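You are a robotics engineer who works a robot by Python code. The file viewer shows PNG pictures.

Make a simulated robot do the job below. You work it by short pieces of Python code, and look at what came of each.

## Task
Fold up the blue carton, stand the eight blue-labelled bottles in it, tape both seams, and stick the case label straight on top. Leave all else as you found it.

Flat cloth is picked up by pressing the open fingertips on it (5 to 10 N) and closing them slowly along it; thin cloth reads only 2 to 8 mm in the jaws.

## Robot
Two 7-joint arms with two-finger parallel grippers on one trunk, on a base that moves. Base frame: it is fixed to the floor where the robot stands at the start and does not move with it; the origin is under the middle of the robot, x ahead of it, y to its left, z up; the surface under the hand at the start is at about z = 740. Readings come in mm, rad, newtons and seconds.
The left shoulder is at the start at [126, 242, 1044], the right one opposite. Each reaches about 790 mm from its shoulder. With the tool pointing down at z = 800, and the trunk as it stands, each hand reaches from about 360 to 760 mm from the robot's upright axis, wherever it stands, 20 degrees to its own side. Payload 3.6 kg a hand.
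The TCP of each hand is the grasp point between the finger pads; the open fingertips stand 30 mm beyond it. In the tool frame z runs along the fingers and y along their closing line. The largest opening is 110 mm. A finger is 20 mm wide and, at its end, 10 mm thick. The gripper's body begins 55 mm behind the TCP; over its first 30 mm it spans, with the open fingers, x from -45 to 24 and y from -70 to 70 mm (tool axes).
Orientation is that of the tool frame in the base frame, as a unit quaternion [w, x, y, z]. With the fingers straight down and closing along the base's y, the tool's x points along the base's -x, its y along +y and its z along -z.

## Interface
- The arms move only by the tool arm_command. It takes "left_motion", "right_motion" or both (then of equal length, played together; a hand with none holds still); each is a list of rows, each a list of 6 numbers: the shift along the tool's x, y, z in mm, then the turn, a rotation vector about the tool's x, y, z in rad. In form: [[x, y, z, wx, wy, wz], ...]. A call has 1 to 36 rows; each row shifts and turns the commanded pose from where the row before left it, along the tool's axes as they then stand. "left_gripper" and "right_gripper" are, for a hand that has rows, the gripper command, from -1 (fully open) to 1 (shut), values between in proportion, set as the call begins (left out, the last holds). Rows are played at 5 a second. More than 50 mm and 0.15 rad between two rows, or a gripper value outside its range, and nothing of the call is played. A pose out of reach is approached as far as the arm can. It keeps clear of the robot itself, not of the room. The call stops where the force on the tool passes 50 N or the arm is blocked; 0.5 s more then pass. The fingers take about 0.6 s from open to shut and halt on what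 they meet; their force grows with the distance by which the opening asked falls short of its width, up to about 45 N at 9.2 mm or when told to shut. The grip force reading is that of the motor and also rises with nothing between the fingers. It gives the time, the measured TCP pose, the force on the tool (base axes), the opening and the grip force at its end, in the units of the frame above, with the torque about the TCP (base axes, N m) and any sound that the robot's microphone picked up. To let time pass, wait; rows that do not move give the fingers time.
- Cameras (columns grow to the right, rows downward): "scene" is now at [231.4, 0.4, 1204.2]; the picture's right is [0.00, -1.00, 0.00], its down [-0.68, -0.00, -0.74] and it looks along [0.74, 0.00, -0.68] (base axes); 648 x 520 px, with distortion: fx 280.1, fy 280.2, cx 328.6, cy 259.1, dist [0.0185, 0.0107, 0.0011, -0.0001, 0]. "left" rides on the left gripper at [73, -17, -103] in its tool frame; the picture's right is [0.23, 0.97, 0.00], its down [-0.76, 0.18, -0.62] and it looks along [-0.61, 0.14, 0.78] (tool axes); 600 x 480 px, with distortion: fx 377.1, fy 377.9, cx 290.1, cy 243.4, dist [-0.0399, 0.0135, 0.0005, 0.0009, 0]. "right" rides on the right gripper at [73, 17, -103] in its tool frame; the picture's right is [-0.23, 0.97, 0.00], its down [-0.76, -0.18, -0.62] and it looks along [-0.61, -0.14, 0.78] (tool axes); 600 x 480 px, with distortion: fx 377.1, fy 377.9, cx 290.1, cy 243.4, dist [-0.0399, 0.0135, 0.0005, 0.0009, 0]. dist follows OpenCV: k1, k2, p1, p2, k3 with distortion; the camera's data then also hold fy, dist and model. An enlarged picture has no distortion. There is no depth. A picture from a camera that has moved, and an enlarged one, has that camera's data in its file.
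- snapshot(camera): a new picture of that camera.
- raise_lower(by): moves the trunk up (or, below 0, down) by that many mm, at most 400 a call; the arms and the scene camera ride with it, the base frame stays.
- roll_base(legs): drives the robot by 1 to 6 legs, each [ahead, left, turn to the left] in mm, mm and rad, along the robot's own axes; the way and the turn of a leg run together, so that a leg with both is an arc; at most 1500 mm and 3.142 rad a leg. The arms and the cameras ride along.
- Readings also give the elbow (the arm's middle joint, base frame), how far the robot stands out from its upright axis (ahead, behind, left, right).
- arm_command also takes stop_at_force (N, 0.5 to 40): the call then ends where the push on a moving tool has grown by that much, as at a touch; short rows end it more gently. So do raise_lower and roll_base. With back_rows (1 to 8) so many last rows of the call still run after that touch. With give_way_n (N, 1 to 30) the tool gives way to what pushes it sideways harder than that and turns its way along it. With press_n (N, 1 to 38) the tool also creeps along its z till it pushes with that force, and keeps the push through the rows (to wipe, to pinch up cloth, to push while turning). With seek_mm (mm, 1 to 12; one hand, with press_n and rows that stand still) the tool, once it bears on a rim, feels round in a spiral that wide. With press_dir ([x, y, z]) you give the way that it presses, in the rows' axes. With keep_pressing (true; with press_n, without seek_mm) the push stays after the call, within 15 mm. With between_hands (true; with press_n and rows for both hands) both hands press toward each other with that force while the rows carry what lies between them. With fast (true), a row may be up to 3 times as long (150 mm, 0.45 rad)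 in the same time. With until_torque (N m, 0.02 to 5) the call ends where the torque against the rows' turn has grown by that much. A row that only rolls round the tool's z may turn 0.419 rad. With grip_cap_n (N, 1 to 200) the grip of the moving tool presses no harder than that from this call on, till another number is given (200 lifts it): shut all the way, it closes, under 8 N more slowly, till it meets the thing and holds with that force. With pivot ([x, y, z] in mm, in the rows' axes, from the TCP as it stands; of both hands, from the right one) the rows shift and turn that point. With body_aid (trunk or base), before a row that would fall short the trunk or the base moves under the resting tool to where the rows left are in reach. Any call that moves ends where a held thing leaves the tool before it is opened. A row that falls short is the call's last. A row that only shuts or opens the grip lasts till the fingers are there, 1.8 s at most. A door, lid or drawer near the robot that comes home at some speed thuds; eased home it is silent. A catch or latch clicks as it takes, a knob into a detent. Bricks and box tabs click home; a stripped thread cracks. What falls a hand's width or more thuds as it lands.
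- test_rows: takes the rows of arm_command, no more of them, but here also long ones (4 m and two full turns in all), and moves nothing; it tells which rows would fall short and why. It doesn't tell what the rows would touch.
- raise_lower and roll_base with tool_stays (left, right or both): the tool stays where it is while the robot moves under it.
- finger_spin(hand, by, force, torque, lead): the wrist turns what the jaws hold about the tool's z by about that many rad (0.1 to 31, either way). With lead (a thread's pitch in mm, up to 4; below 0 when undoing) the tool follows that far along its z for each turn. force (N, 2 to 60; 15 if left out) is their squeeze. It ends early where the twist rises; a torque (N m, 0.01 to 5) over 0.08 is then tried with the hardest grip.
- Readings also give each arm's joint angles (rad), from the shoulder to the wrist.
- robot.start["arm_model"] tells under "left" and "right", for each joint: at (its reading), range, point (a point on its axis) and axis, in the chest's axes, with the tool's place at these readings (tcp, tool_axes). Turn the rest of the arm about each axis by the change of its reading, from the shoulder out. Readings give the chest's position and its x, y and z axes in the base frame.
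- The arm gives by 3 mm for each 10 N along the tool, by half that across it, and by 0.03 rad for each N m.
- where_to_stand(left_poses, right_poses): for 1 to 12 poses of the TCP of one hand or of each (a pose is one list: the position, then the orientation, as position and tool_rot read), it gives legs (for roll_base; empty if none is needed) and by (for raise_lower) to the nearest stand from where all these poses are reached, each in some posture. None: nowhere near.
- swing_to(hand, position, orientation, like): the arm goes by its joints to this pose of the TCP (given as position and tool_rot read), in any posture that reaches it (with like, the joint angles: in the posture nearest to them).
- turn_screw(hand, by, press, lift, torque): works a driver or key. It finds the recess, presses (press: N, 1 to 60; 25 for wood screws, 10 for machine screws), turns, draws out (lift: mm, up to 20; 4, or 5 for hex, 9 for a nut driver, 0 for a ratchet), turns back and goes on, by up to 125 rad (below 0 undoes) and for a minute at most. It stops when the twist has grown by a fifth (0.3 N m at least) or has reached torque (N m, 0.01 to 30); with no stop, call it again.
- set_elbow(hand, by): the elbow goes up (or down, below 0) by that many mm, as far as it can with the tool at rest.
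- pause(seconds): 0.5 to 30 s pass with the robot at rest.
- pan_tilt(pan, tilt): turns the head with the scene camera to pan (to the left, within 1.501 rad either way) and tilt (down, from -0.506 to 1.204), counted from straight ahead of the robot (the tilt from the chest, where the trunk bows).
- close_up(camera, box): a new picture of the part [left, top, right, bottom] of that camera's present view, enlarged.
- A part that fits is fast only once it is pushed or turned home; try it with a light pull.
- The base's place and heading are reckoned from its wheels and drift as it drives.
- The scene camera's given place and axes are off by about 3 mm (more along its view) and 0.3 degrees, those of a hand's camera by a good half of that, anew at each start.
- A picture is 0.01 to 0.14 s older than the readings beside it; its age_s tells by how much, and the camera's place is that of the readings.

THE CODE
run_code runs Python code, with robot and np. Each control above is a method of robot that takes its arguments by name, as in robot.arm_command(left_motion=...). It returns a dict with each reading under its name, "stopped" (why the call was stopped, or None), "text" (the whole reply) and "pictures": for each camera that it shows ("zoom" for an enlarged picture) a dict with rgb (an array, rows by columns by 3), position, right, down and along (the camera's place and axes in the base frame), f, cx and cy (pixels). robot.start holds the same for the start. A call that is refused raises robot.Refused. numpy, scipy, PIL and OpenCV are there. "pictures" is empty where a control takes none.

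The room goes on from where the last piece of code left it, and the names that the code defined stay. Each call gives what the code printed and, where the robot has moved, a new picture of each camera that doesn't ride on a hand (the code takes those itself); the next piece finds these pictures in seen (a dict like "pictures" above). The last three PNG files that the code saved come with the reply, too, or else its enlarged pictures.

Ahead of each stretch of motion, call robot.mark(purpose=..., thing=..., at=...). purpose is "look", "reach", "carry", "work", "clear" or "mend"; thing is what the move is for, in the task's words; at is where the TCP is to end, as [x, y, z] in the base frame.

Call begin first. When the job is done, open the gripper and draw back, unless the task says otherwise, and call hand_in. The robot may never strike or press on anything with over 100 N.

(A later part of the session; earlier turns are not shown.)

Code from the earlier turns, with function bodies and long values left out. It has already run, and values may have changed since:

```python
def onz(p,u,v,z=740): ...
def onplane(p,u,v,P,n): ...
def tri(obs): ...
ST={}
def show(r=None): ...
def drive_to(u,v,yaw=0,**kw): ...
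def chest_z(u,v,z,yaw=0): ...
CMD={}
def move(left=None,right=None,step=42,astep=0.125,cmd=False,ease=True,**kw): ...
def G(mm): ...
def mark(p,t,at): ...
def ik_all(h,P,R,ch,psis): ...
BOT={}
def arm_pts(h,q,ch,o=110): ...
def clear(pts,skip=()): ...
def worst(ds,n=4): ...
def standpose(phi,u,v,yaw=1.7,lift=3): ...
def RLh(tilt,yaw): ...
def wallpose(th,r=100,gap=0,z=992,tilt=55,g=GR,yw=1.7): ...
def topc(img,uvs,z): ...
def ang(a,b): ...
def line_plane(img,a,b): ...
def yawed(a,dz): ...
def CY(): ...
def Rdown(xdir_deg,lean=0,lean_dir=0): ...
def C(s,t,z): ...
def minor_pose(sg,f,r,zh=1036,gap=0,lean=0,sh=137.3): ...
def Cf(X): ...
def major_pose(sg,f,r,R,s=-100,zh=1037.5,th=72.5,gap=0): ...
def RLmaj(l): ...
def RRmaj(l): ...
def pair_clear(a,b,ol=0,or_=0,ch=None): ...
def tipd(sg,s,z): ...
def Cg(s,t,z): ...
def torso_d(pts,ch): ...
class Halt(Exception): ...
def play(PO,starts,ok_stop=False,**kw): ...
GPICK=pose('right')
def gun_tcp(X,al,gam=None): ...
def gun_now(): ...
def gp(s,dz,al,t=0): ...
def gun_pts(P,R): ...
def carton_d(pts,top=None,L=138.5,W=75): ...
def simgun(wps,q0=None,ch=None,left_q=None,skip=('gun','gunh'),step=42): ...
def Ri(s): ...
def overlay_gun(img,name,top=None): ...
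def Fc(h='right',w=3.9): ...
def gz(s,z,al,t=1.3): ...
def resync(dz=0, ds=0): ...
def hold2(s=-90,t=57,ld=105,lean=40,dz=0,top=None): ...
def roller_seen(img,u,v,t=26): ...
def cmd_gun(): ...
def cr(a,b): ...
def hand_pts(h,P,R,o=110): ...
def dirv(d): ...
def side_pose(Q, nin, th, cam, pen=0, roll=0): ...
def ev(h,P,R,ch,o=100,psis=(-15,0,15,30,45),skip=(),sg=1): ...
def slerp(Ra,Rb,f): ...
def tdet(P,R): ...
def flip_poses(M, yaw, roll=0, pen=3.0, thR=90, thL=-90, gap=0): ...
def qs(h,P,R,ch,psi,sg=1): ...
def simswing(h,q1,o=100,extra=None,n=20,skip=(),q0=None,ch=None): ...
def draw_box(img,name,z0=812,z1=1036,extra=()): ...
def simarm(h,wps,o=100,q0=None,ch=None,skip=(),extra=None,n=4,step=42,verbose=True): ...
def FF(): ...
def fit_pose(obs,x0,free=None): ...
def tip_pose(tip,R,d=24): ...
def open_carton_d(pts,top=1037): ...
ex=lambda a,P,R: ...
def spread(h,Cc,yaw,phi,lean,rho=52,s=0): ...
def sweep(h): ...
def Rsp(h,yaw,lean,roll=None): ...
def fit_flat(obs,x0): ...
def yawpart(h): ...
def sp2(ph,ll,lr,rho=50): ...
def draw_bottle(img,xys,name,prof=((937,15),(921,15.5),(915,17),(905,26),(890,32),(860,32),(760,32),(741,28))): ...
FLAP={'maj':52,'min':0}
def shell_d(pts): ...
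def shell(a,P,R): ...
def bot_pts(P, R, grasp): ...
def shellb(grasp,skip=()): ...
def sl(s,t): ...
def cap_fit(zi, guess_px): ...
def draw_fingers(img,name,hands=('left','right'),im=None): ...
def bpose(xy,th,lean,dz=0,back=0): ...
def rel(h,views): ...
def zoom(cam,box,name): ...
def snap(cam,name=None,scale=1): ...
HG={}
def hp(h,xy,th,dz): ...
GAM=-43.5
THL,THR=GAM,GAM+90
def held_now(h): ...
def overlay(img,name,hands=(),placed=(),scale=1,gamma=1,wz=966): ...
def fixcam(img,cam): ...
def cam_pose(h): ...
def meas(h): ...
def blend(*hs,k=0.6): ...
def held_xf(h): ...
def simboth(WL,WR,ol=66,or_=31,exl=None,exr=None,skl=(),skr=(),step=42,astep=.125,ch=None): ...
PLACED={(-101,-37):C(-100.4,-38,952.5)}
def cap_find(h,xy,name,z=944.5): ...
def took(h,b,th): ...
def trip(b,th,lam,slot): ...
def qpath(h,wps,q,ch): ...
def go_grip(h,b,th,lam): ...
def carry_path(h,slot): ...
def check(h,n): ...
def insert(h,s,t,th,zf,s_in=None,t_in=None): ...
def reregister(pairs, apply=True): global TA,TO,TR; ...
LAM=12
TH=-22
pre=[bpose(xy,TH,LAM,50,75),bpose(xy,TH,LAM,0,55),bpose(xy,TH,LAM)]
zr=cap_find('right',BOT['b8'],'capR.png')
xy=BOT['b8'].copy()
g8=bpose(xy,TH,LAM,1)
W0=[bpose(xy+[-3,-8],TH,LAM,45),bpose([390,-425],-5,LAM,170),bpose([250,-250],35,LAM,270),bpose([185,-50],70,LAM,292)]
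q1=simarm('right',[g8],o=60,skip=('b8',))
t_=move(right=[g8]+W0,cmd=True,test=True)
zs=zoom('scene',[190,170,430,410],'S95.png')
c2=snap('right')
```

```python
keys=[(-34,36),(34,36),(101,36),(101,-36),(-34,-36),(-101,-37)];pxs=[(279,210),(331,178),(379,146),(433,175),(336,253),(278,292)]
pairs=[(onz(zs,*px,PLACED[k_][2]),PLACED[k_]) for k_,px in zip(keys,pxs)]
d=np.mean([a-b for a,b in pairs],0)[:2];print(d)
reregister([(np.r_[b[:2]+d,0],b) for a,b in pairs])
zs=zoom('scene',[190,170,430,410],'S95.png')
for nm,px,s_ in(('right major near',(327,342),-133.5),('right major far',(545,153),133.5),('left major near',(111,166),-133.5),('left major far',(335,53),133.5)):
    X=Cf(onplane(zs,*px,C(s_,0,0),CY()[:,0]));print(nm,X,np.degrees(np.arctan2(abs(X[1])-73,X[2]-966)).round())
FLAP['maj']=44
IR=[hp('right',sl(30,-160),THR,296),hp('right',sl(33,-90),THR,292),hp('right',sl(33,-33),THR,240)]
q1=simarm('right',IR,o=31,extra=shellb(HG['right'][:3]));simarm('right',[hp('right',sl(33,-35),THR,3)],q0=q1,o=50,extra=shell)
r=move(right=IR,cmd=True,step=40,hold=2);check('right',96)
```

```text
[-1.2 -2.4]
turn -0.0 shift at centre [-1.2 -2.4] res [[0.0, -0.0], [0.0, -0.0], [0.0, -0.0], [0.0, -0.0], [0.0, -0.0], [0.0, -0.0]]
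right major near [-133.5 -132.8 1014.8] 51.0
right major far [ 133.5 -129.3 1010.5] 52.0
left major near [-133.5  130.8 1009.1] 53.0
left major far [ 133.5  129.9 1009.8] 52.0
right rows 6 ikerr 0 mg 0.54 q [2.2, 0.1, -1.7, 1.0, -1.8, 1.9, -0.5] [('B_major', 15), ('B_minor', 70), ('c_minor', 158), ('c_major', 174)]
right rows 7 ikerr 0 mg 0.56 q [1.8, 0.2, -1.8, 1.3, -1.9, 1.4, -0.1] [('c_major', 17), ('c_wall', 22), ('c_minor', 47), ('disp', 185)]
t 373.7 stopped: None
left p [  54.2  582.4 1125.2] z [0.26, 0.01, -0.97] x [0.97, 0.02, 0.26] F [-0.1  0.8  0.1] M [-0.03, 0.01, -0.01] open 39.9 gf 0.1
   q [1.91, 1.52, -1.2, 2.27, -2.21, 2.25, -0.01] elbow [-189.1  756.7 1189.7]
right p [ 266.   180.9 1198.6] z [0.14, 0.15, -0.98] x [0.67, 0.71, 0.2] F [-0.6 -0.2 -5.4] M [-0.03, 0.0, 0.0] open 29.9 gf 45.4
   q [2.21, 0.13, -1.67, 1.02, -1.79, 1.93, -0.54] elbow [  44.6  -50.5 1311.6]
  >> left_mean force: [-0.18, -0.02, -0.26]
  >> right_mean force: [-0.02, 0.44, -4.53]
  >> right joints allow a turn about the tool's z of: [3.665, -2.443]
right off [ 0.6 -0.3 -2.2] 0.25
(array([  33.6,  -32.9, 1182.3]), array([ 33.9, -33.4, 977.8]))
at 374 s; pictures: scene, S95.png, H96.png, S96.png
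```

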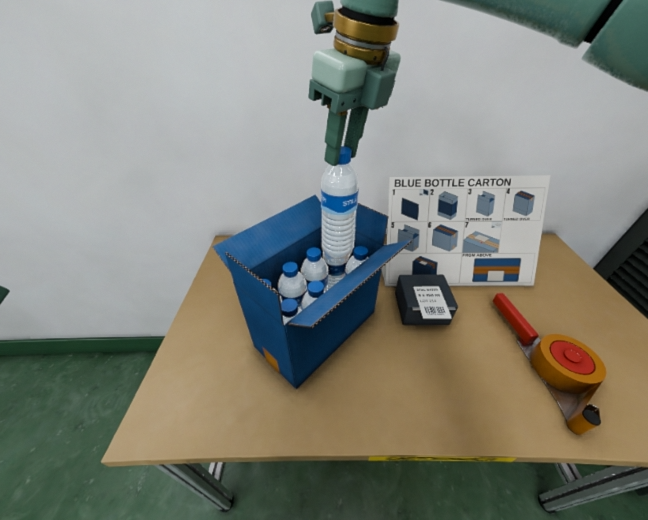

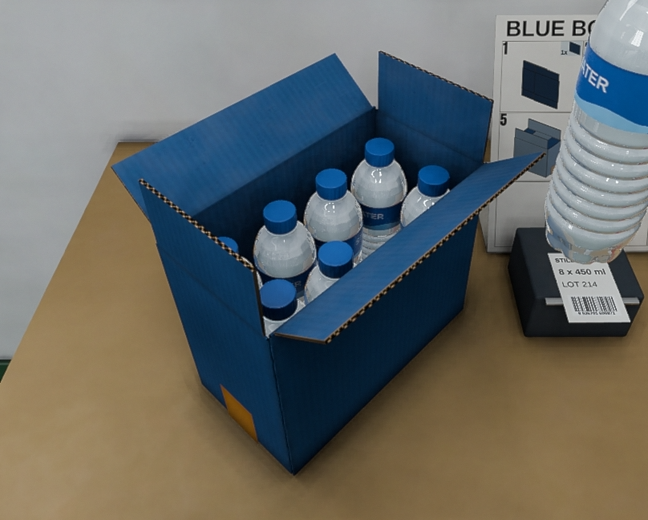

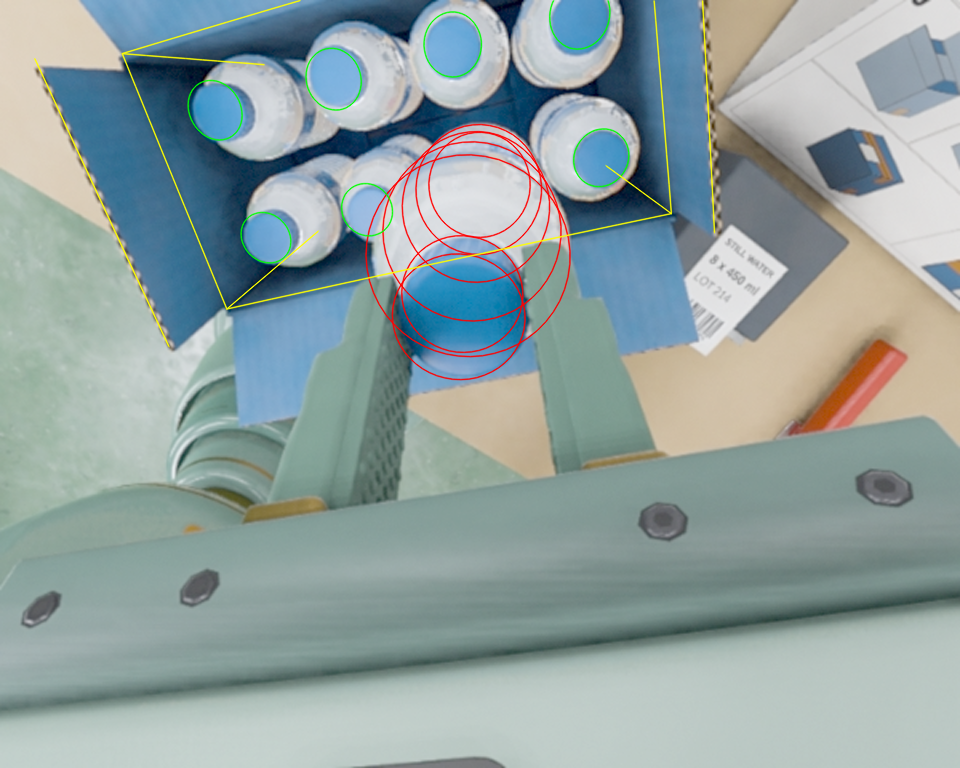

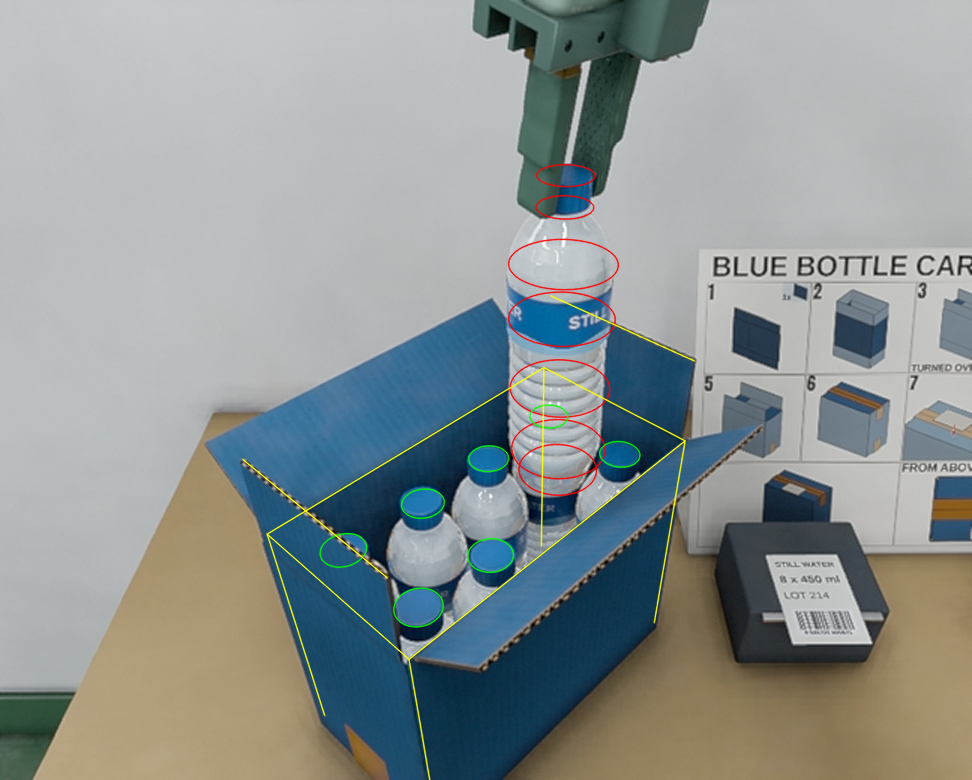

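```python
FLAP['maj']=52
insert('right',33.5,-35,THR,1.5,33.5,-33.5)
```

```text
[-0.1 -1.1 -3.8] (array([ 34.1, -35.7, 956.3]), array([ 34.2, -36.2, 751.8]))
(array([ 32.9, -34.2, 949.1]), array([ 33.5, -34.7, 744.6])) [ 0.8 -0.3  0. ]
at 377 s; pictures: scene
```

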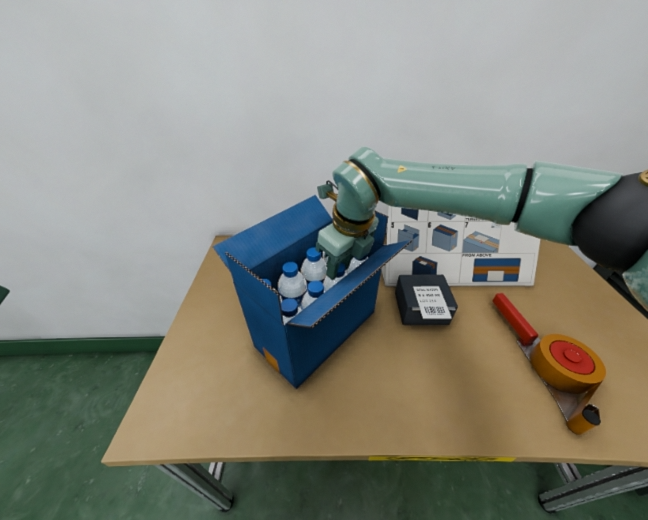

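```python
PLACED[(34,-36)]=C(33,-34.5,948)
TOP=971.
PG=GPICK[0]+np.array([-4,0,0]);RG=GPICK[1]
def tape_path(T):
    return [gz(175,T-52,-20,0),gz(148,T-52,-20,0),gz(148,T-5,-15,0),gz(143,T+8,0,0),gz(130,T+9,15,0),gz(60,T+9,35,0),gz(0,T+9,42,0),gz(-120,T+9,50,0),gz(-148,T+6,52,0),gz(-147,T-55,56,0),gz(-175,T-40,35,0),gz(-190,T+60,15,0)]
for bu,bv,yw,cz in((-310,203,0,1170),(-310,203,0,1135),(-310,203,0,1100)):
    ch2=chest_z(bu,bv,cz,yw);print('==',cz)
    s=[x for x in ik_all('right',PG,RG,ch2,[-30,-15,0,15]) if x[1][5]<0 and x[1][0]>0.2];print([(x[0],x[1].round(1).tolist()) for x in s])
    q=s[0][1] if len(s)<2 else s[1][1]
    A=tape_path(TOP)
    W=[(PG+[0,0,120],RG),(np.array([300,-150,1080.]),slerp(RG,A[0][1],.5)),gz(185,TOP+10,-20,-20)]+A
    for i,w in enumerate(W):
        Q,e=qpath('right',[w],q,ch2);q=Q[-1];a=arm_pts('right',q,ch2,22);g=gun_pts(*w);d=clear(np.vstack([a,g]),('gun','gunh'));d['torso']=min(torso_d(a[:-11],ch2),torso_d(g,ch2));d['carton_a']=carton_d(a)
        print(i,'e',round(e),q.round(1).tolist(),worst([d],3))
```

```text
== 1170
[(-30, [0.8, 0.9, -0.8, 1.2, 1.5, -1.4, 0.4]), (-15, [1.0, 1.0, -1.1, 1.2, 1.6, -1.3, 0.4]), (0, [1.3, 1.0, -1.6, 1.2, 1.8, -1.1, 0.4]), (15, [1.5, 1.0, -2.0, 1.2, 1.9, -0.9, 0.3])]
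0 e 0 [1.2, 1.1, -1.1, 1.4, 1.8, -1.6, 0.6] [('card', 116), ('table', 119), ('disp', 132)]
1 e 0 [1.1, 1.1, -0.7, 1.6, 1.9, -1.1, 0.4] [('label', 165), ('disp', 170), ('table', 203)]
2 e 0 [1.1, 0.2, -0.2, 1.0, 1.9, -0.8, -0.6] [('card', 76), ('carton_a', 102), ('disp', 168)]
3 e 0 [1.1, 0.1, -0.0, 0.9, 1.9, -0.9, -0.8] [('card', 37), ('carton_a', 58), ('disp', 122)]
4 e 0 [1.0, 0.1, -0.1, 1.1, 1.8, -0.8, -0.7] [('carton_a', 33), ('card', 54), ('disp', 131)]
5 e 0 [1.0, 0.1, -0.2, 1.2, 1.7, -0.8, -0.6] [('carton_a', 61), ('card', 89), ('disp', 173)]
6 e 0 [1.0, 0.2, -0.3, 1.4, 1.6, -0.7, -0.6] [('carton_a', 70), ('card', 128), ('table', 181)]
7 e 0 [1.0, 0.2, -0.4, 1.6, 1.4, -0.6, -0.6] [('carton_a', 70), ('card', 168), ('table', 170)]
8 e 0 [0.8, 0.2, -0.6, 1.9, 0.9, -0.7, -0.5] [('carton_a', 62), ('table', 139), ('torso', 216)]
9 e 0 [0.8, 0.1, -0.7, 2.0, 0.6, -0.7, -0.4] [('carton_a', 57), ('table', 124), ('torso', 163)]
10 e 0 [0.7, -0.1, -1.0, 2.1, 0.1, -0.9, -0.2] [('carton_a', 59), ('torso', 67), ('table', 120)]
11 e 0 [0.7, -0.2, -1.1, 2.1, 0.0, -0.9, -0.1] [('torso', 45), ('carton_a', 72), ('table', 122)]
12 e 0 [0.6, -0.1, -1.2, 2.0, -0.2, -0.7, -0.0] [('carton_a', 46), ('torso', 51), ('table', 114)]
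13 e 0 [0.7, -0.1, -1.1, 2.0, -0.1, -0.8, 0.3] [('torso', 56), ('carton_a', 57), ('table', 117)]
14 e 0 [1.0, -0.1, -1.0, 2.1, 0.2, -1.2, 0.7] [('torso', 64), ('carton_a', 131), ('table', 172)]
== 1135
[(-30, [0.8, 1.0, -0.7, 1.4, 1.5, -1.6, 0.5]), (-15, [1.0, 1.1, -1.1, 1.4, 1.6, -1.4, 0.5]), (0, [1.4, 1.1, -1.6, 1.4, 1.8, -1.2, 0.4]), (15, [1.7, 1.1, -2.1, 1.4, 1.9, -1.0, 0.4])]
0 e 0 [1.2, 1.2, -1.0, 1.5, 1.9, -1.7, 0.7] [('card', 116), ('table', 119), ('disp', 132)]
1 e 0 [1.2, 1.2, -0.7, 1.7, 1.9, -1.2, 0.5] [('label', 165), ('disp', 170), ('table', 203)]
2 e 0 [1.2, 0.3, -0.3, 1.1, 1.9, -0.7, -0.4] [('card', 76), ('carton_a', 102), ('disp', 168)]
3 e 0 [1.1, 0.2, -0.2, 1.1, 1.9, -0.8, -0.6] [('card', 37), ('carton_a', 58), ('disp', 122)]
4 e 0 [1.0, 0.2, -0.2, 1.2, 1.8, -0.7, -0.5] [('carton_a', 33), ('card', 54), ('disp', 131)]
5 e 0 [1.1, 0.2, -0.3, 1.3, 1.6, -0.7, -0.4] [('carton_a', 61), ('card', 89), ('table', 163)]
6 e 0 [1.1, 0.3, -0.4, 1.5, 1.5, -0.7, -0.4] [('carton_a', 70), ('card', 128), ('table', 162)]
7 e 0 [1.1, 0.3, -0.5, 1.7, 1.3, -0.6, -0.4] [('carton_a', 70), ('table', 153), ('card', 168)]
8 e 0 [1.0, 0.2, -0.6, 2.0, 0.8, -0.7, -0.3] [('carton_a', 62), ('table', 122), ('torso', 195)]
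9 e 0 [0.9, 0.1, -0.8, 2.1, 0.6, -0.9, -0.2] [('carton_a', 57), ('table', 107), ('torso', 142)]
10 e 0 [0.9, -0.1, -1.1, 2.1, 0.2, -1.1, 0.1] [('torso', 47), ('carton_a', 59), ('table', 106)]
11 e 0 [0.9, -0.2, -1.2, 2.1, 0.1, -1.1, 0.1] [('torso', 25), ('carton_a', 72), ('table', 109)]
12 e 0 [0.9, -0.1, -1.3, 2.0, -0.2, -1.0, 0.2] [('torso', 34), ('carton_a', 46), ('table', 94)]
13 e 0 [0.9, -0.1, -1.2, 2.1, -0.1, -1.0, 0.5] [('torso', 38), ('carton_a', 57), ('table', 99)]
14 e 0 [1.2, -0.1, -1.0, 2.1, 0.3, -1.3, 0.9] [('torso', 43), ('carton_a', 131), ('table', 180)]
== 1100
[(-30, [0.8, 1.0, -0.6, 1.5, 1.6, -1.7, 0.6]), (-15, [1.1, 1.1, -1.0, 1.5, 1.7, -1.5, 0.6]), (0, [1.5, 1.2, -1.6, 1.5, 1.8, -1.2, 0.5]), (15, [1.9, 1.1, -2.2, 1.5, 1.9, -1.0, 0.5])]
0 e 0 [1.3, 1.2, -1.0, 1.6, 1.9, -1.8, 0.7] [('card', 116), ('table', 119), ('disp', 132)]
1 e 0 [1.4, 1.2, -0.7, 1.7, 2.0, -1.3, 0.5] [('label', 165), ('disp', 170), ('table', 203)]
2 e 0 [1.3, 0.4, -0.3, 1.2, 1.8, -0.7, -0.3] [('card', 76), ('carton_a', 102), ('table', 167)]
3 e 0 [1.2, 0.3, -0.3, 1.2, 1.8, -0.7, -0.5] [('card', 37), ('carton_a', 58), ('disp', 122)]
4 e 0 [1.1, 0.3, -0.3, 1.3, 1.7, -0.7, -0.3] [('carton_a', 33), ('card', 54), ('table', 119)]
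5 e 0 [1.2, 0.3, -0.4, 1.4, 1.6, -0.7, -0.2] [('carton_a', 61), ('card', 89), ('table', 143)]
6 e 0 [1.2, 0.3, -0.4, 1.6, 1.4, -0.7, -0.2] [('carton_a', 70), ('card', 128), ('table', 146)]
7 e 0 [1.2, 0.4, -0.5, 1.7, 1.2, -0.7, -0.2] [('carton_a', 70), ('table', 141), ('card', 168)]
8 e 0 [1.1, 0.2, -0.7, 2.0, 0.8, -0.8, -0.1] [('carton_a', 62), ('table', 114), ('label', 166)]
9 e 0 [1.1, 0.1, -0.8, 2.1, 0.6, -1.0, 0.0] [('carton_a', 57), ('table', 103), ('torso', 119)]
10 e 0 [1.2, -0.1, -1.2, 2.2, 0.2, -1.3, 0.3] [('torso', 24), ('carton_a', 59), ('table', 116)]
11 e 0 [1.2, -0.2, -1.2, 2.1, 0.2, -1.3, 0.3] [('torso', 3), ('carton_a', 72), ('table', 122)]
12 e 0 [1.1, -0.1, -1.4, 2.1, -0.0, -1.2, 0.4] [('torso', 14), ('carton_a', 46), ('table', 103)]
13 e 0 [1.1, -0.1, -1.3, 2.1, 0.1, -1.2, 0.7] [('torso', 16), ('carton_a', 57), ('table', 105)]
14 e 0 [1.4, -0.1, -1.0, 2.1, 0.4, -1.4, 1.1] [('torso', 36), ('carton_a', 131), ('label', 187)]
at 377 s; pictures: none, as the robot has not moved
```

```python
TOP=968.5;ZM,Zm=966.5,963.2
def RL_(lam): return Rdown(GAM,lam,GAM-90)
def strad(s,ti,zi,lam,o):   # pose from the inner fingertip's centre
    R=RL_(lam);return (C(s,ti,zi)-R@np.array([0,o/2+5,25]),R)
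def ti_for(phi,lam,o,zi=968):
    p,l=np.radians(phi),np.radians(lam)
    if phi<lam:
        E=(73.5-72*np.sin(p)+1.7*np.cos(p),ZM+72*np.cos(p)+1.7*np.sin(p));return E[0]+((E[1]-zi)*np.sin(l)-(o+5))/np.cos(l)
    Kt=(o+5)*np.cos(l)+5*np.sin(l);Kz=zi+(o+5)*np.sin(l)-5*np.cos(l)
    return 73.5-Kt+(1.7-(Kz-ZM)*np.sin(p))/np.cos(p)
def outerK(s,phi,r,lam,o,dz=0):   # pose from the outer fingertip's inner corner on the left long flap
    p=np.radians(phi);R=RL_(lam);return (C(s,73.5-r*np.sin(p)+1.7*np.cos(p),ZM+r*np.cos(p)+1.7*np.sin(p)+dz)-R@np.array([0,-o/2,30]),R)
def RR_(l): return Rdown(GAM+90,l,GAM-90)
def rtip(s,t,z,l=30): R=RR_(l);return (C(s,t,z+8*np.sin(np.radians(l)))-30*R[:,2],R)
print(RL_(20)[:,1]@CY()[:,1])
def minor_sz(f,r=48): f=np.radians(f);return 136.8-r*np.sin(f)+1.7*np.cos(f),Zm+r*np.cos(f)+1.7*np.sin(f)
P,R=CMD['right']
XR_=[(P-30*R[:,2]+[0,0,10],R),(P-60*R[:,2]+[0,0,65],R)]
AR=[rtip(110,-20,1062,22),rtip(168,-8,1052),rtip(166,-5,1011)]
AL=[strad(-200,75,1075,0,85),strad(-168,58,1050,0,85),strad(-164,56,1016,0,85)]
FL=[strad(-minor_sz(f)[0]-8,56,minor_sz(f)[1]+5,0,85) for f in(0,25,50,72)]+[strad(-98,56,968,0,85)]
FR=[rtip(minor_sz(f)[0]+10,-5,minor_sz(f)[1]) for f in(0,25,50,72)]+[rtip(98,-5,963)]
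G1=[strad(-98,ti_for(p,l,85),968,l,85) for p,l in((-52,0),(-38,11),(-20,16))]
G2=[strad(-98,ti_for(p,l,50),968,l,50) for p,l in((0,20),(25,28),(46,34))]
G3=[outerK(-98,68,42,14,50),outerK(-98,82,44,0,50),outerK(-98,90,45,-10,50,-0.5)]
print([round(ti_for(p,l,o),1) for p,l,o in((-52,0,85),(-38,11,85),(-20,16,85),(0,20,50),(25,28,50),(46,34,50))])
noth=lambda a,P,R:{}
simboth([CMD['left']]*2+AL,XR_+AR,ol=85,or_=0)
LL_=[CMD['left']]*2+AL+FL+G1+G2+G3;RR=XR_+AR+FR
simboth(LL_,RR,ol=60,or_=0,exl=noth,exr=noth)
move(left=LL_,right=RR,cmd=True,test=True)
```

```text
-0.9396926207859084
[np.float64(41.3), np.float64(38.0), np.float64(24.9), np.float64(42.3), np.float64(16.6), np.float64(-1.6)]
left rows 13 err 0 [2.0, 0.7, -1.8, 1.6, -2.0, 1.9, -0.5] [('c_minor', 14), ('c_major', 27), ('c_wall', 51), ('other', 228), ('table', 270)]
right rows 13 err 0 [1.8, 0.4, -1.6, 1.1, -1.8, 1.3, -0.5] [('c_minor', 15), ('c_wall', 22), ('c_major', 22), ('card', 173), ('disp', 210)]
left rows 27 err 0 [1.9, 0.5, -1.8, 1.5, -1.8, 1.7, -0.3] [('other', 42), ('table', 220), ('disp', 316), ('wall', 328), ('label', 331)]
right rows 27 err 0 [1.8, 0.4, -1.7, 1.3, -1.9, 1.1, -0.2] [('card', 185), ('disp', 202), ('table', 213), ('label', 220), ('wall', 267)]
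every row is in reach
at 377 s; pictures: scene
```

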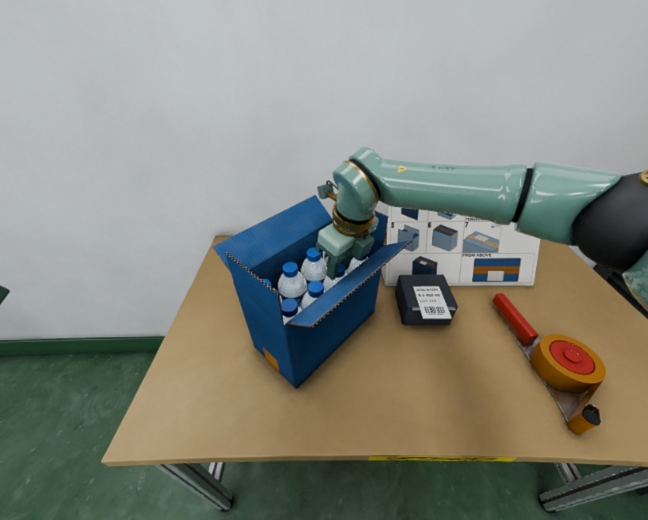

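```python
mark('clear','bottle in the carton',XR_[-1][0])
move(right=[CMD['right']],cmd=True,rg=G(48),hold=1,quiet=True)
Pl,Rl=CMD['left'];mid=(0.65*Pl+0.35*AL[0][0],slerp(Rl,AL[0][1],.35))
move(right=XR_,left=[(0.85*Pl+0.15*AL[0][0],slerp(Rl,AL[0][1],.15)),mid],cmd=True,step=38,quiet=True)
z8_=zoom('scene',[200,170,420,400],'all8.png')
mark('reach','short top flaps',AR[-1][0])
r=move(left=AL,right=AR,cmd=True,lg=G(85),rg=1,step=36,hold=2);blend()
zs=zoom('scene',[170,130,450,400],'S97.png');overlay(zs,'S97.png',scale=1.5,gamma=.7)
overlay(snap('left'),'L97.png',scale=1.4,gamma=.6)
```

```text
t 382.0 stopped: None
left p [ 217.7  417.7 1042.1] z [-0.0, 0.0, -1.0] x [0.73, -0.69, -0.0] F [0.2 0.6 0.3] M [-0.01, -0.01, -0.01] open 84.9 gf 0.1
   q [1.79, 0.71, -1.45, 1.62, -2.26, 2.14, -0.58] elbow [  23.1  628.6 1188.1]
right p [ 371.6  103.3 1041.2] z [0.34, 0.36, -0.87] x [0.6, 0.63, 0.5] F [-0.4 -0.7  1.2] M [-0.01, 0.01, 0.01] open 0.0 gf 33.2
   q [1.8, 0.38, -1.56, 1.07, -1.83, 1.31, -0.5] elbow [  65.8 -124.1 1188.9]
  >> left_mean force: [0.37, -0.22, -0.68]
  >> right_mean force: [0.03, 0.29, -0.37]
  >> left joints allow a turn about the tool's z of: [2.443, -3.84]
  >> right joints allow a turn about the tool's z of: [3.84, -2.443]
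left off [-0.6 -0.9  1.5] 0.23
right off [-1.1  1.3  0.6] 0.21
at 382 s; pictures: scene, all8.png, S97.png, L97.png
```

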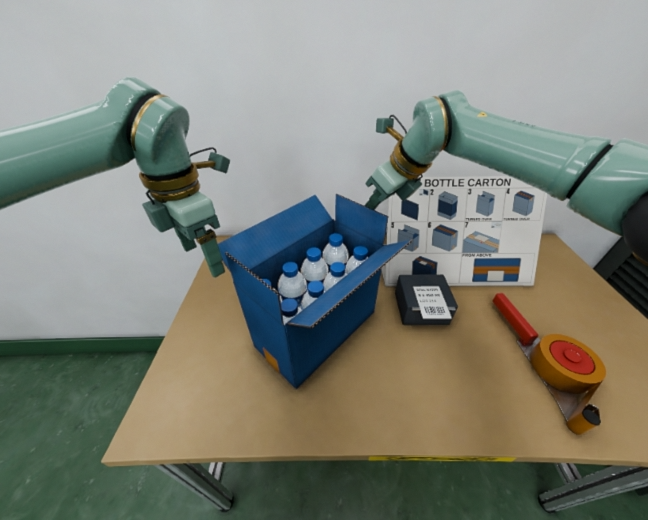

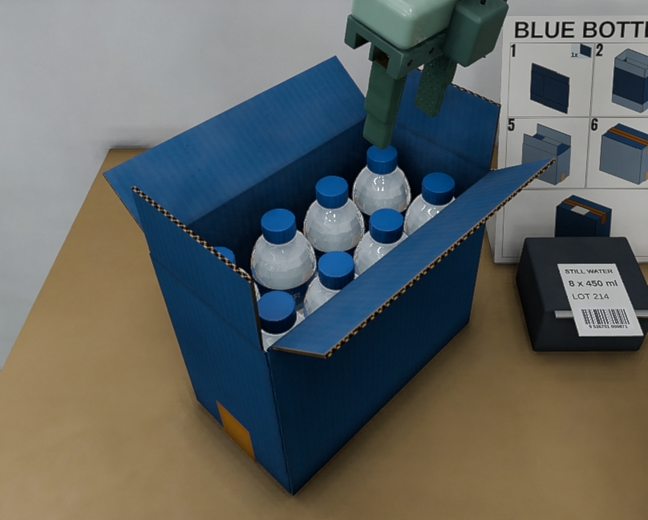

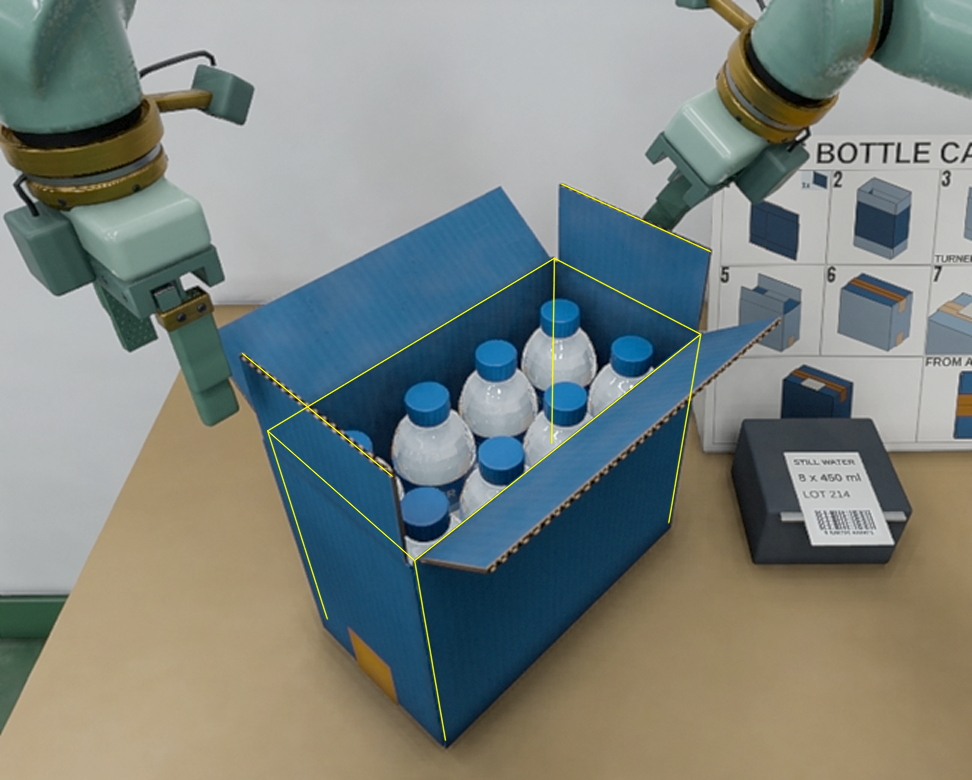

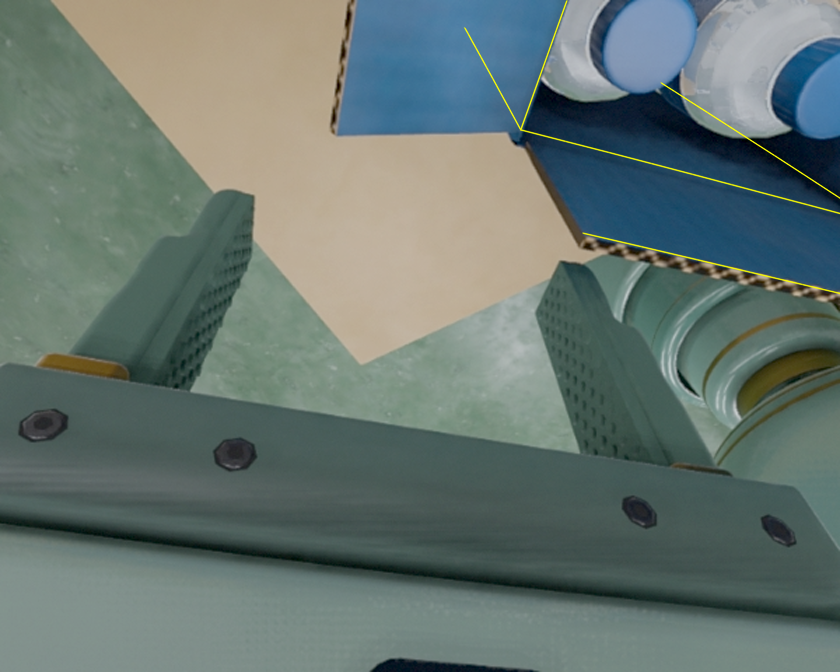

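```python
c1=snap('left');print(Cf(onplane(c1,333/1.4,134/1.4,C(-133.5,0,0),CY()[:,0])),Cf(onz(c1,333/1.4,134/1.4,1011)))
mark('work','short top flaps, folding them in',FR[-1][0])
r=move(left=FL,right=FR,cmd=True,step=14,hold=2);FF()
zs=zoom('scene',[190,170,430,380],'S98.png')
c1=snap('left','L98.png',1.3);c2=snap('right','R98.png',1.3)
```

```text
[-133.5  128.9 1017.7] [-135.7  129.3 1011. ]
t 384.3 stopped: None
left p [265.2 372.5 995.1] z [-0.0, -0.0, -1.0] x [0.72, -0.69, -0.0] F [-0.8  0.6  2.9] M [-0.12, 0.09, -0.07] open 84.9 gf 0.2
   q [1.7, 0.5, -1.47, 1.36, -2.28, 2.02, -0.58] elbow [  53.3  569.  1164.1]
right p [323.5 149.2 994.9] z [0.35, 0.36, -0.86] x [0.59, 0.63, 0.5] F [0.5 0.9 3.9] M [0.08, -0.04, 0.0] open 0.0 gf 33.2
   q [1.73, 0.41, -1.6, 1.35, -1.98, 1.2, -0.18] elbow [  63.8 -138.5 1168.4]
  >> left_mean force: [-1.18, 1.45, 3.17]
  >> right_mean force: [-0.19, 0.44, 4.09]
  >> left joints allow a turn about the tool's z of: [2.443, -3.84]
  >> right joints allow a turn about the tool's z of: [3.665, -2.793]
L [-1.8  0.5  3.2] R [-0.4  0.3  4.1] M [-0.13, 0.07, -0.07] [0.09, -0.03, 0.0]
at 384 s; pictures: scene, S98.png, L98.png, R98.png
```

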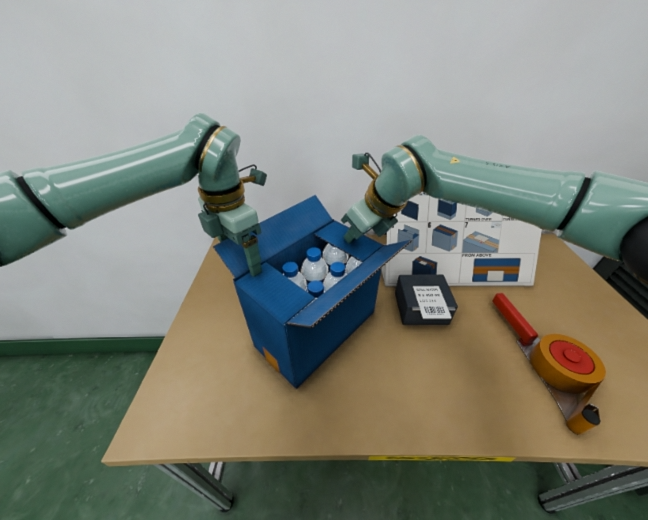

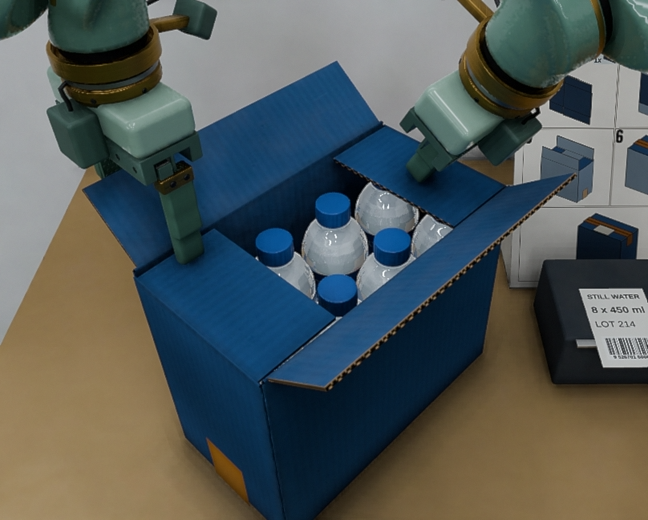

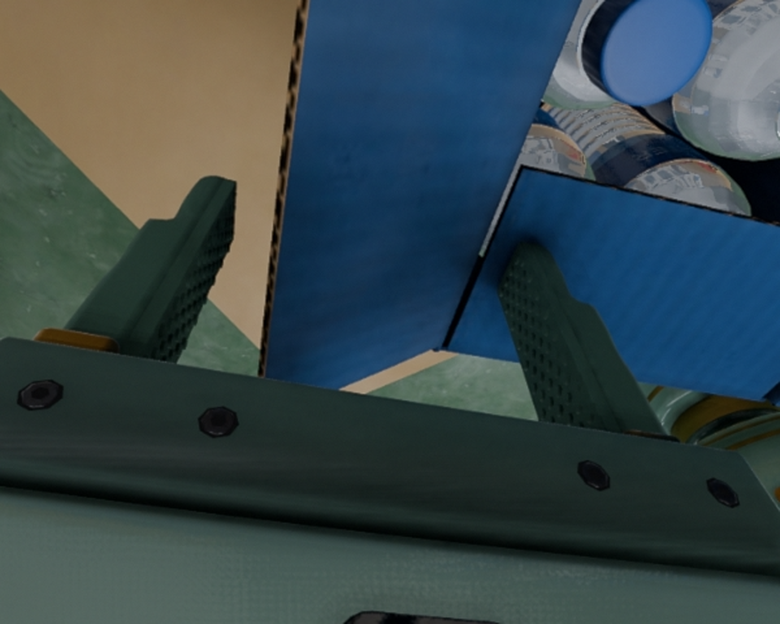

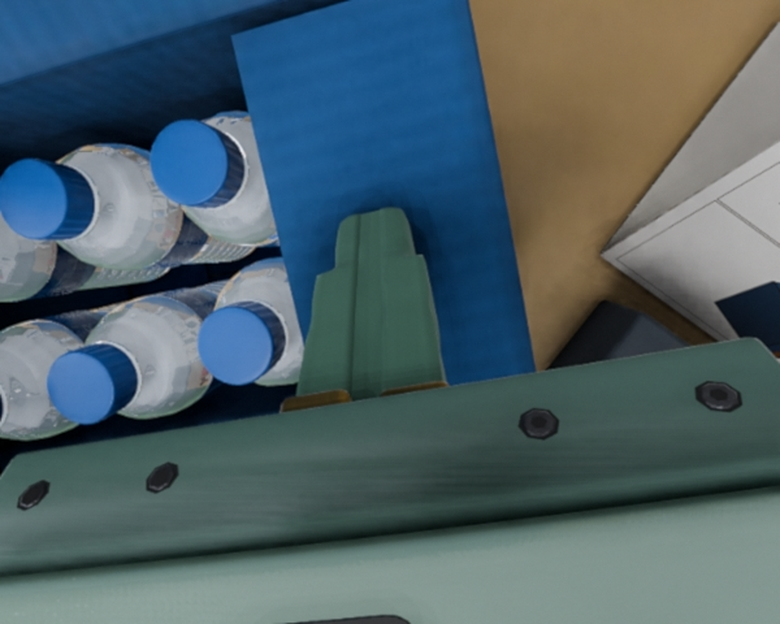

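```python
X,res=tri([(zs,214,229),(c1,521/1.3,167/1.3)]);print(Cf(X),res)
X,res=tri([(zs,333,158),(c2,232/1.3,36/1.3)]);print(Cf(X),res)
X,res=tri([(zs,137,275),(c1,441/1.3,349/1.3)]);print('corner',Cf(X),res)
for h in('left','right'): P,R=meas(h);print(h,Cf(P+R@np.array([0,ST[h+'_opening']/2+5 if h=='left' else 0,30])))
```

```text
[-68.8  67.1 965.4] [0.7, 0.7]
[ 64.5  66.  963.4] [1.1, 1.1]
corner [-139.2   68.2  965.9] [1.3, 1.3]
left [-99.1  54.1 966.2]
right [ 98.2  -5.6 969.2]
at 384 s; pictures: none, as the robot has not moved
```

```python
CC=C(-1.8,-1.2,0);ZI=966.5
G1=[strad(-97,ti_for(p,l,85,ZI+1.5),ZI,l,85) for p,l in((-50,0),(-38,11),(-20,16))]
mark('work','left long top flap, folding it in',G3[-1][0])
r=move(left=G1,right=[rtip(98,-5,962)],cmd=True,step=12,astep=.07,hold=2);FF()
c1=snap('left','L99.png',1.3)
```

```text
t 386.2 stopped: None
left p [ 239.1  345.1 1005.7] z [0.2, 0.2, -0.96] x [0.73, -0.69, 0.0] F [5.  6.8 6.9] M [0.06, -0.01, -0.01] open 84.9 gf 0.0
   q [1.78, 0.46, -1.58, 1.62, -2.49, 2.08, -0.32] elbow [  58.9  562.5 1182.4]
right p [319.2 149.8 994. ] z [0.35, 0.36, -0.86] x [0.6, 0.63, 0.5] F [ 0.7 -0.4  3.4] M [-0.01, -0.05, -0.01] open 0.0 gf 32.9
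   q [1.73, 0.42, -1.6, 1.37, -1.99, 1.2, -0.16] elbow [  61.7 -139.3 1165.7]
  >> left_mean force: [4.8, 6.63, 8.45]
  >> right_mean force: [1.19, -0.9, 3.19]
  >> left joints allow a turn about the tool's z of: [2.967, -3.491]
  >> right joints allow a turn about the tool's z of: [3.665, -2.793]
L [0.2 8.2 8.4] R [ 1.5 -0.1  3.2] M [0.06, 0.0, -0.01] [0.0, -0.05, -0.01]
at 386 s; pictures: scene, L99.png
```

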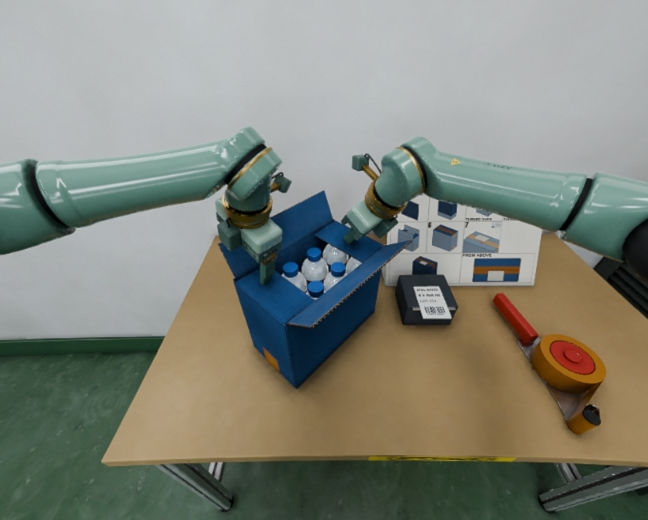

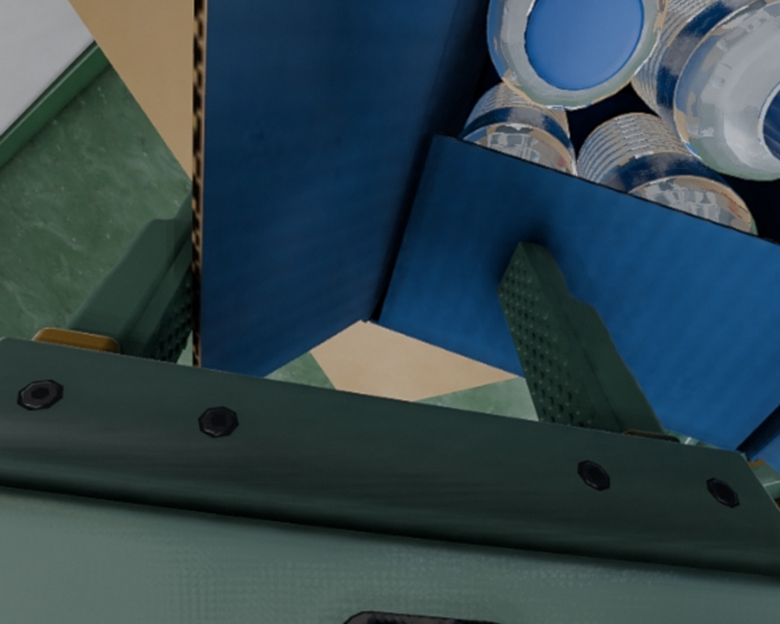

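```python
G2=[strad(-97,ti_for(p,l,50,ZI+1.5),ZI,l,50) for p,l in((-3,18),(10,23),(27,28),(47,34))]
r=move(left=G2[:3],cmd=True,lg=G(50),step=9,astep=.05,hold=2);FF()
c1=snap('left','L100.png',1.3);c2=snap('right','R100.png',1.3)
```

```text
t 388.2 stopped: None
left p [ 212.4  319.7 1003.9] z [0.33, 0.34, -0.88] x [0.73, -0.69, 0.0] F [4.2 3.3 4.3] M [0.02, -0.05, 0.02] open 49.5 gf 0.0
   q [1.91, 0.35, -1.79, 1.75, -2.53, 2.07, -0.07] elbow [  68.7  528.9 1219.8]
right p [318.7 149.9 993.9] z [0.35, 0.36, -0.86] x [0.59, 0.63, 0.5] F [0.7 0.5 3.5] M [0.02, -0.02, -0.02] open 0.0 gf 33.5
   q [1.73, 0.42, -1.6, 1.37, -1.98, 1.19, -0.16] elbow [  61.7 -139.3 1165.7]
  >> left_mean force: [4.62, 4.23, 4.31]
  >> right_mean force: [-0.48, -0.37, 3.33]
  >> left joints allow a turn about the tool's z of: [3.142, -3.316]
L [1.4 6.1 4.3] R [-0.2 -0.6  3.3] M [0.03, -0.05, 0.02] [0.02, -0.02, -0.02]
at 388 s; pictures: scene, L100.png, R100.png
```

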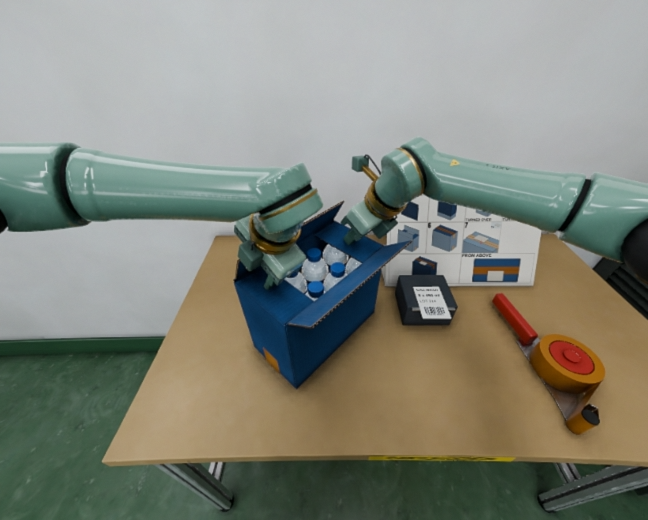

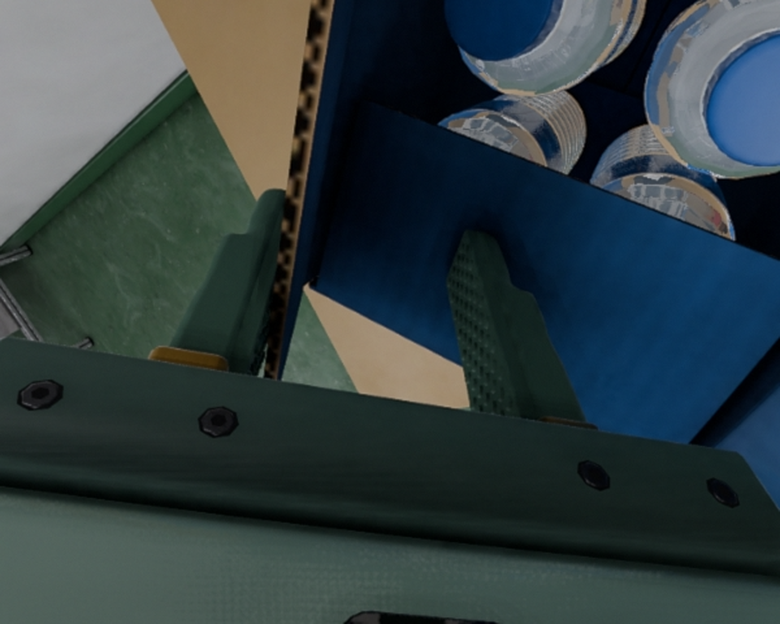

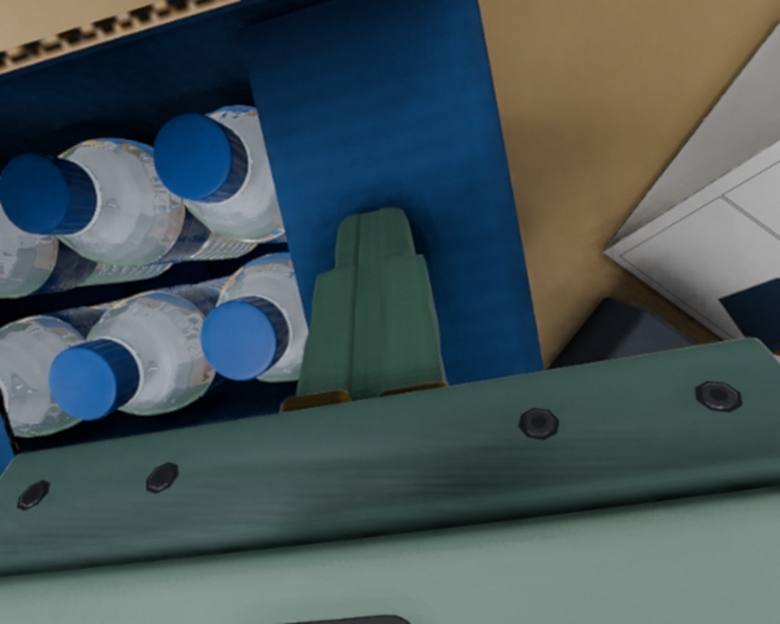

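```python
G3=[outerK(-97,68,42,14,50),outerK(-97,82,44,0,50),outerK(-97,90,45,-10,50,-2)]
def rmaj(phi,l,s=82,r=56,gap=0,dz=0):
    p=np.radians(phi);R=RR_(l);n=CY()@np.array([0,-np.cos(p),np.sin(p)])
    if phi<-l: K=C(s,-73.5+72*np.sin(p),ZM+72*np.cos(p))+1.7*n+(72-r)*R[:,2]-gap*R[:,0];e=9*R[:,0]
    else: K=C(s,-73.5+r*np.sin(p),ZM+r*np.cos(p))+(1.7+gap)*n;e=-8*np.sign(n@R[:,0])*R[:,0] if abs(n@R[:,0])>.05 else 0*n
    return (K-e-30*R[:,2]+[0,0,dz],R)
WL=[G2[3]]+G3
WR=[CMD['right'],rtip(94,-40,1030),rtip(86,-150,1036),rmaj(-52,30,gap=12)]
simboth(WL,WR,ol=50,or_=0,exl=noth,exr=lambda a,P,R:{'maj':shell_d(a)['major']})
r=move(left=WL[:1],cmd=True,step=11,astep=.06,quiet=True)
mark('work','long top flaps, folding them in',G3[-1][0])
r=move(left=WL[1:],right=WR[1:],cmd=True,step=26,astep=.1,hold=2);FF()
c1=snap('left','L101.png',1.3);zs=zoom('scene',[190,150,450,380],'S101.png')
```

```text
left rows 9 err 0 [1.9, 0.5, -1.8, 1.5, -1.8, 1.7, -0.3] [('other', 41), ('table', 221), ('disp', 319), ('label', 334), ('card', 351)]
right rows 9 err 0 [1.8, 0.8, -1.6, 1.9, -2.0, 1.2, -0.0] [('maj', 5), ('disp', 183), ('label', 186), ('card', 209), ('table', 222)]
t 392.7 stopped: None
left p [ 200.1  305.7 1004.7] z [-0.11, -0.11, -0.99] x [0.73, -0.69, 0.0] F [1.9 4.7 9.3] M [0.4, -0.27, 0.03] open 50.1 gf 1.4
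   q [1.74, 0.48, -1.51, 1.55, -2.05, 1.93, -0.31] elbow [  57.6  564.4 1170.6]
right p [ 216.    61.3 1009.4] z [0.35, 0.36, -0.86] x [0.6, 0.63, 0.5] F [0.1 1.  0.4] M [0.0, 0.01, -0.02] open 0.0 gf 33.2
   q [1.76, 0.84, -1.6, 1.95, -2.07, 1.25, -0.01] elbow [  -6.  -248.4 1175.8]
  >> left_mean force: [1.19, 5.91, 10.7]
  >> right_mean force: [0.12, 0.41, 0.06]
  >> left joints allow a turn about the tool's z of: [2.618, -3.665]
  >> right joints allow a turn about the tool's z of: [3.665, -3.142]
L [-2.4  5.5 10.7] R [-0.1  0.4  0.1] M [0.44, -0.2, 0.03] [0.0, 0.01, -0.02]
at 393 s; pictures: scene, L101.png, S101.png
```

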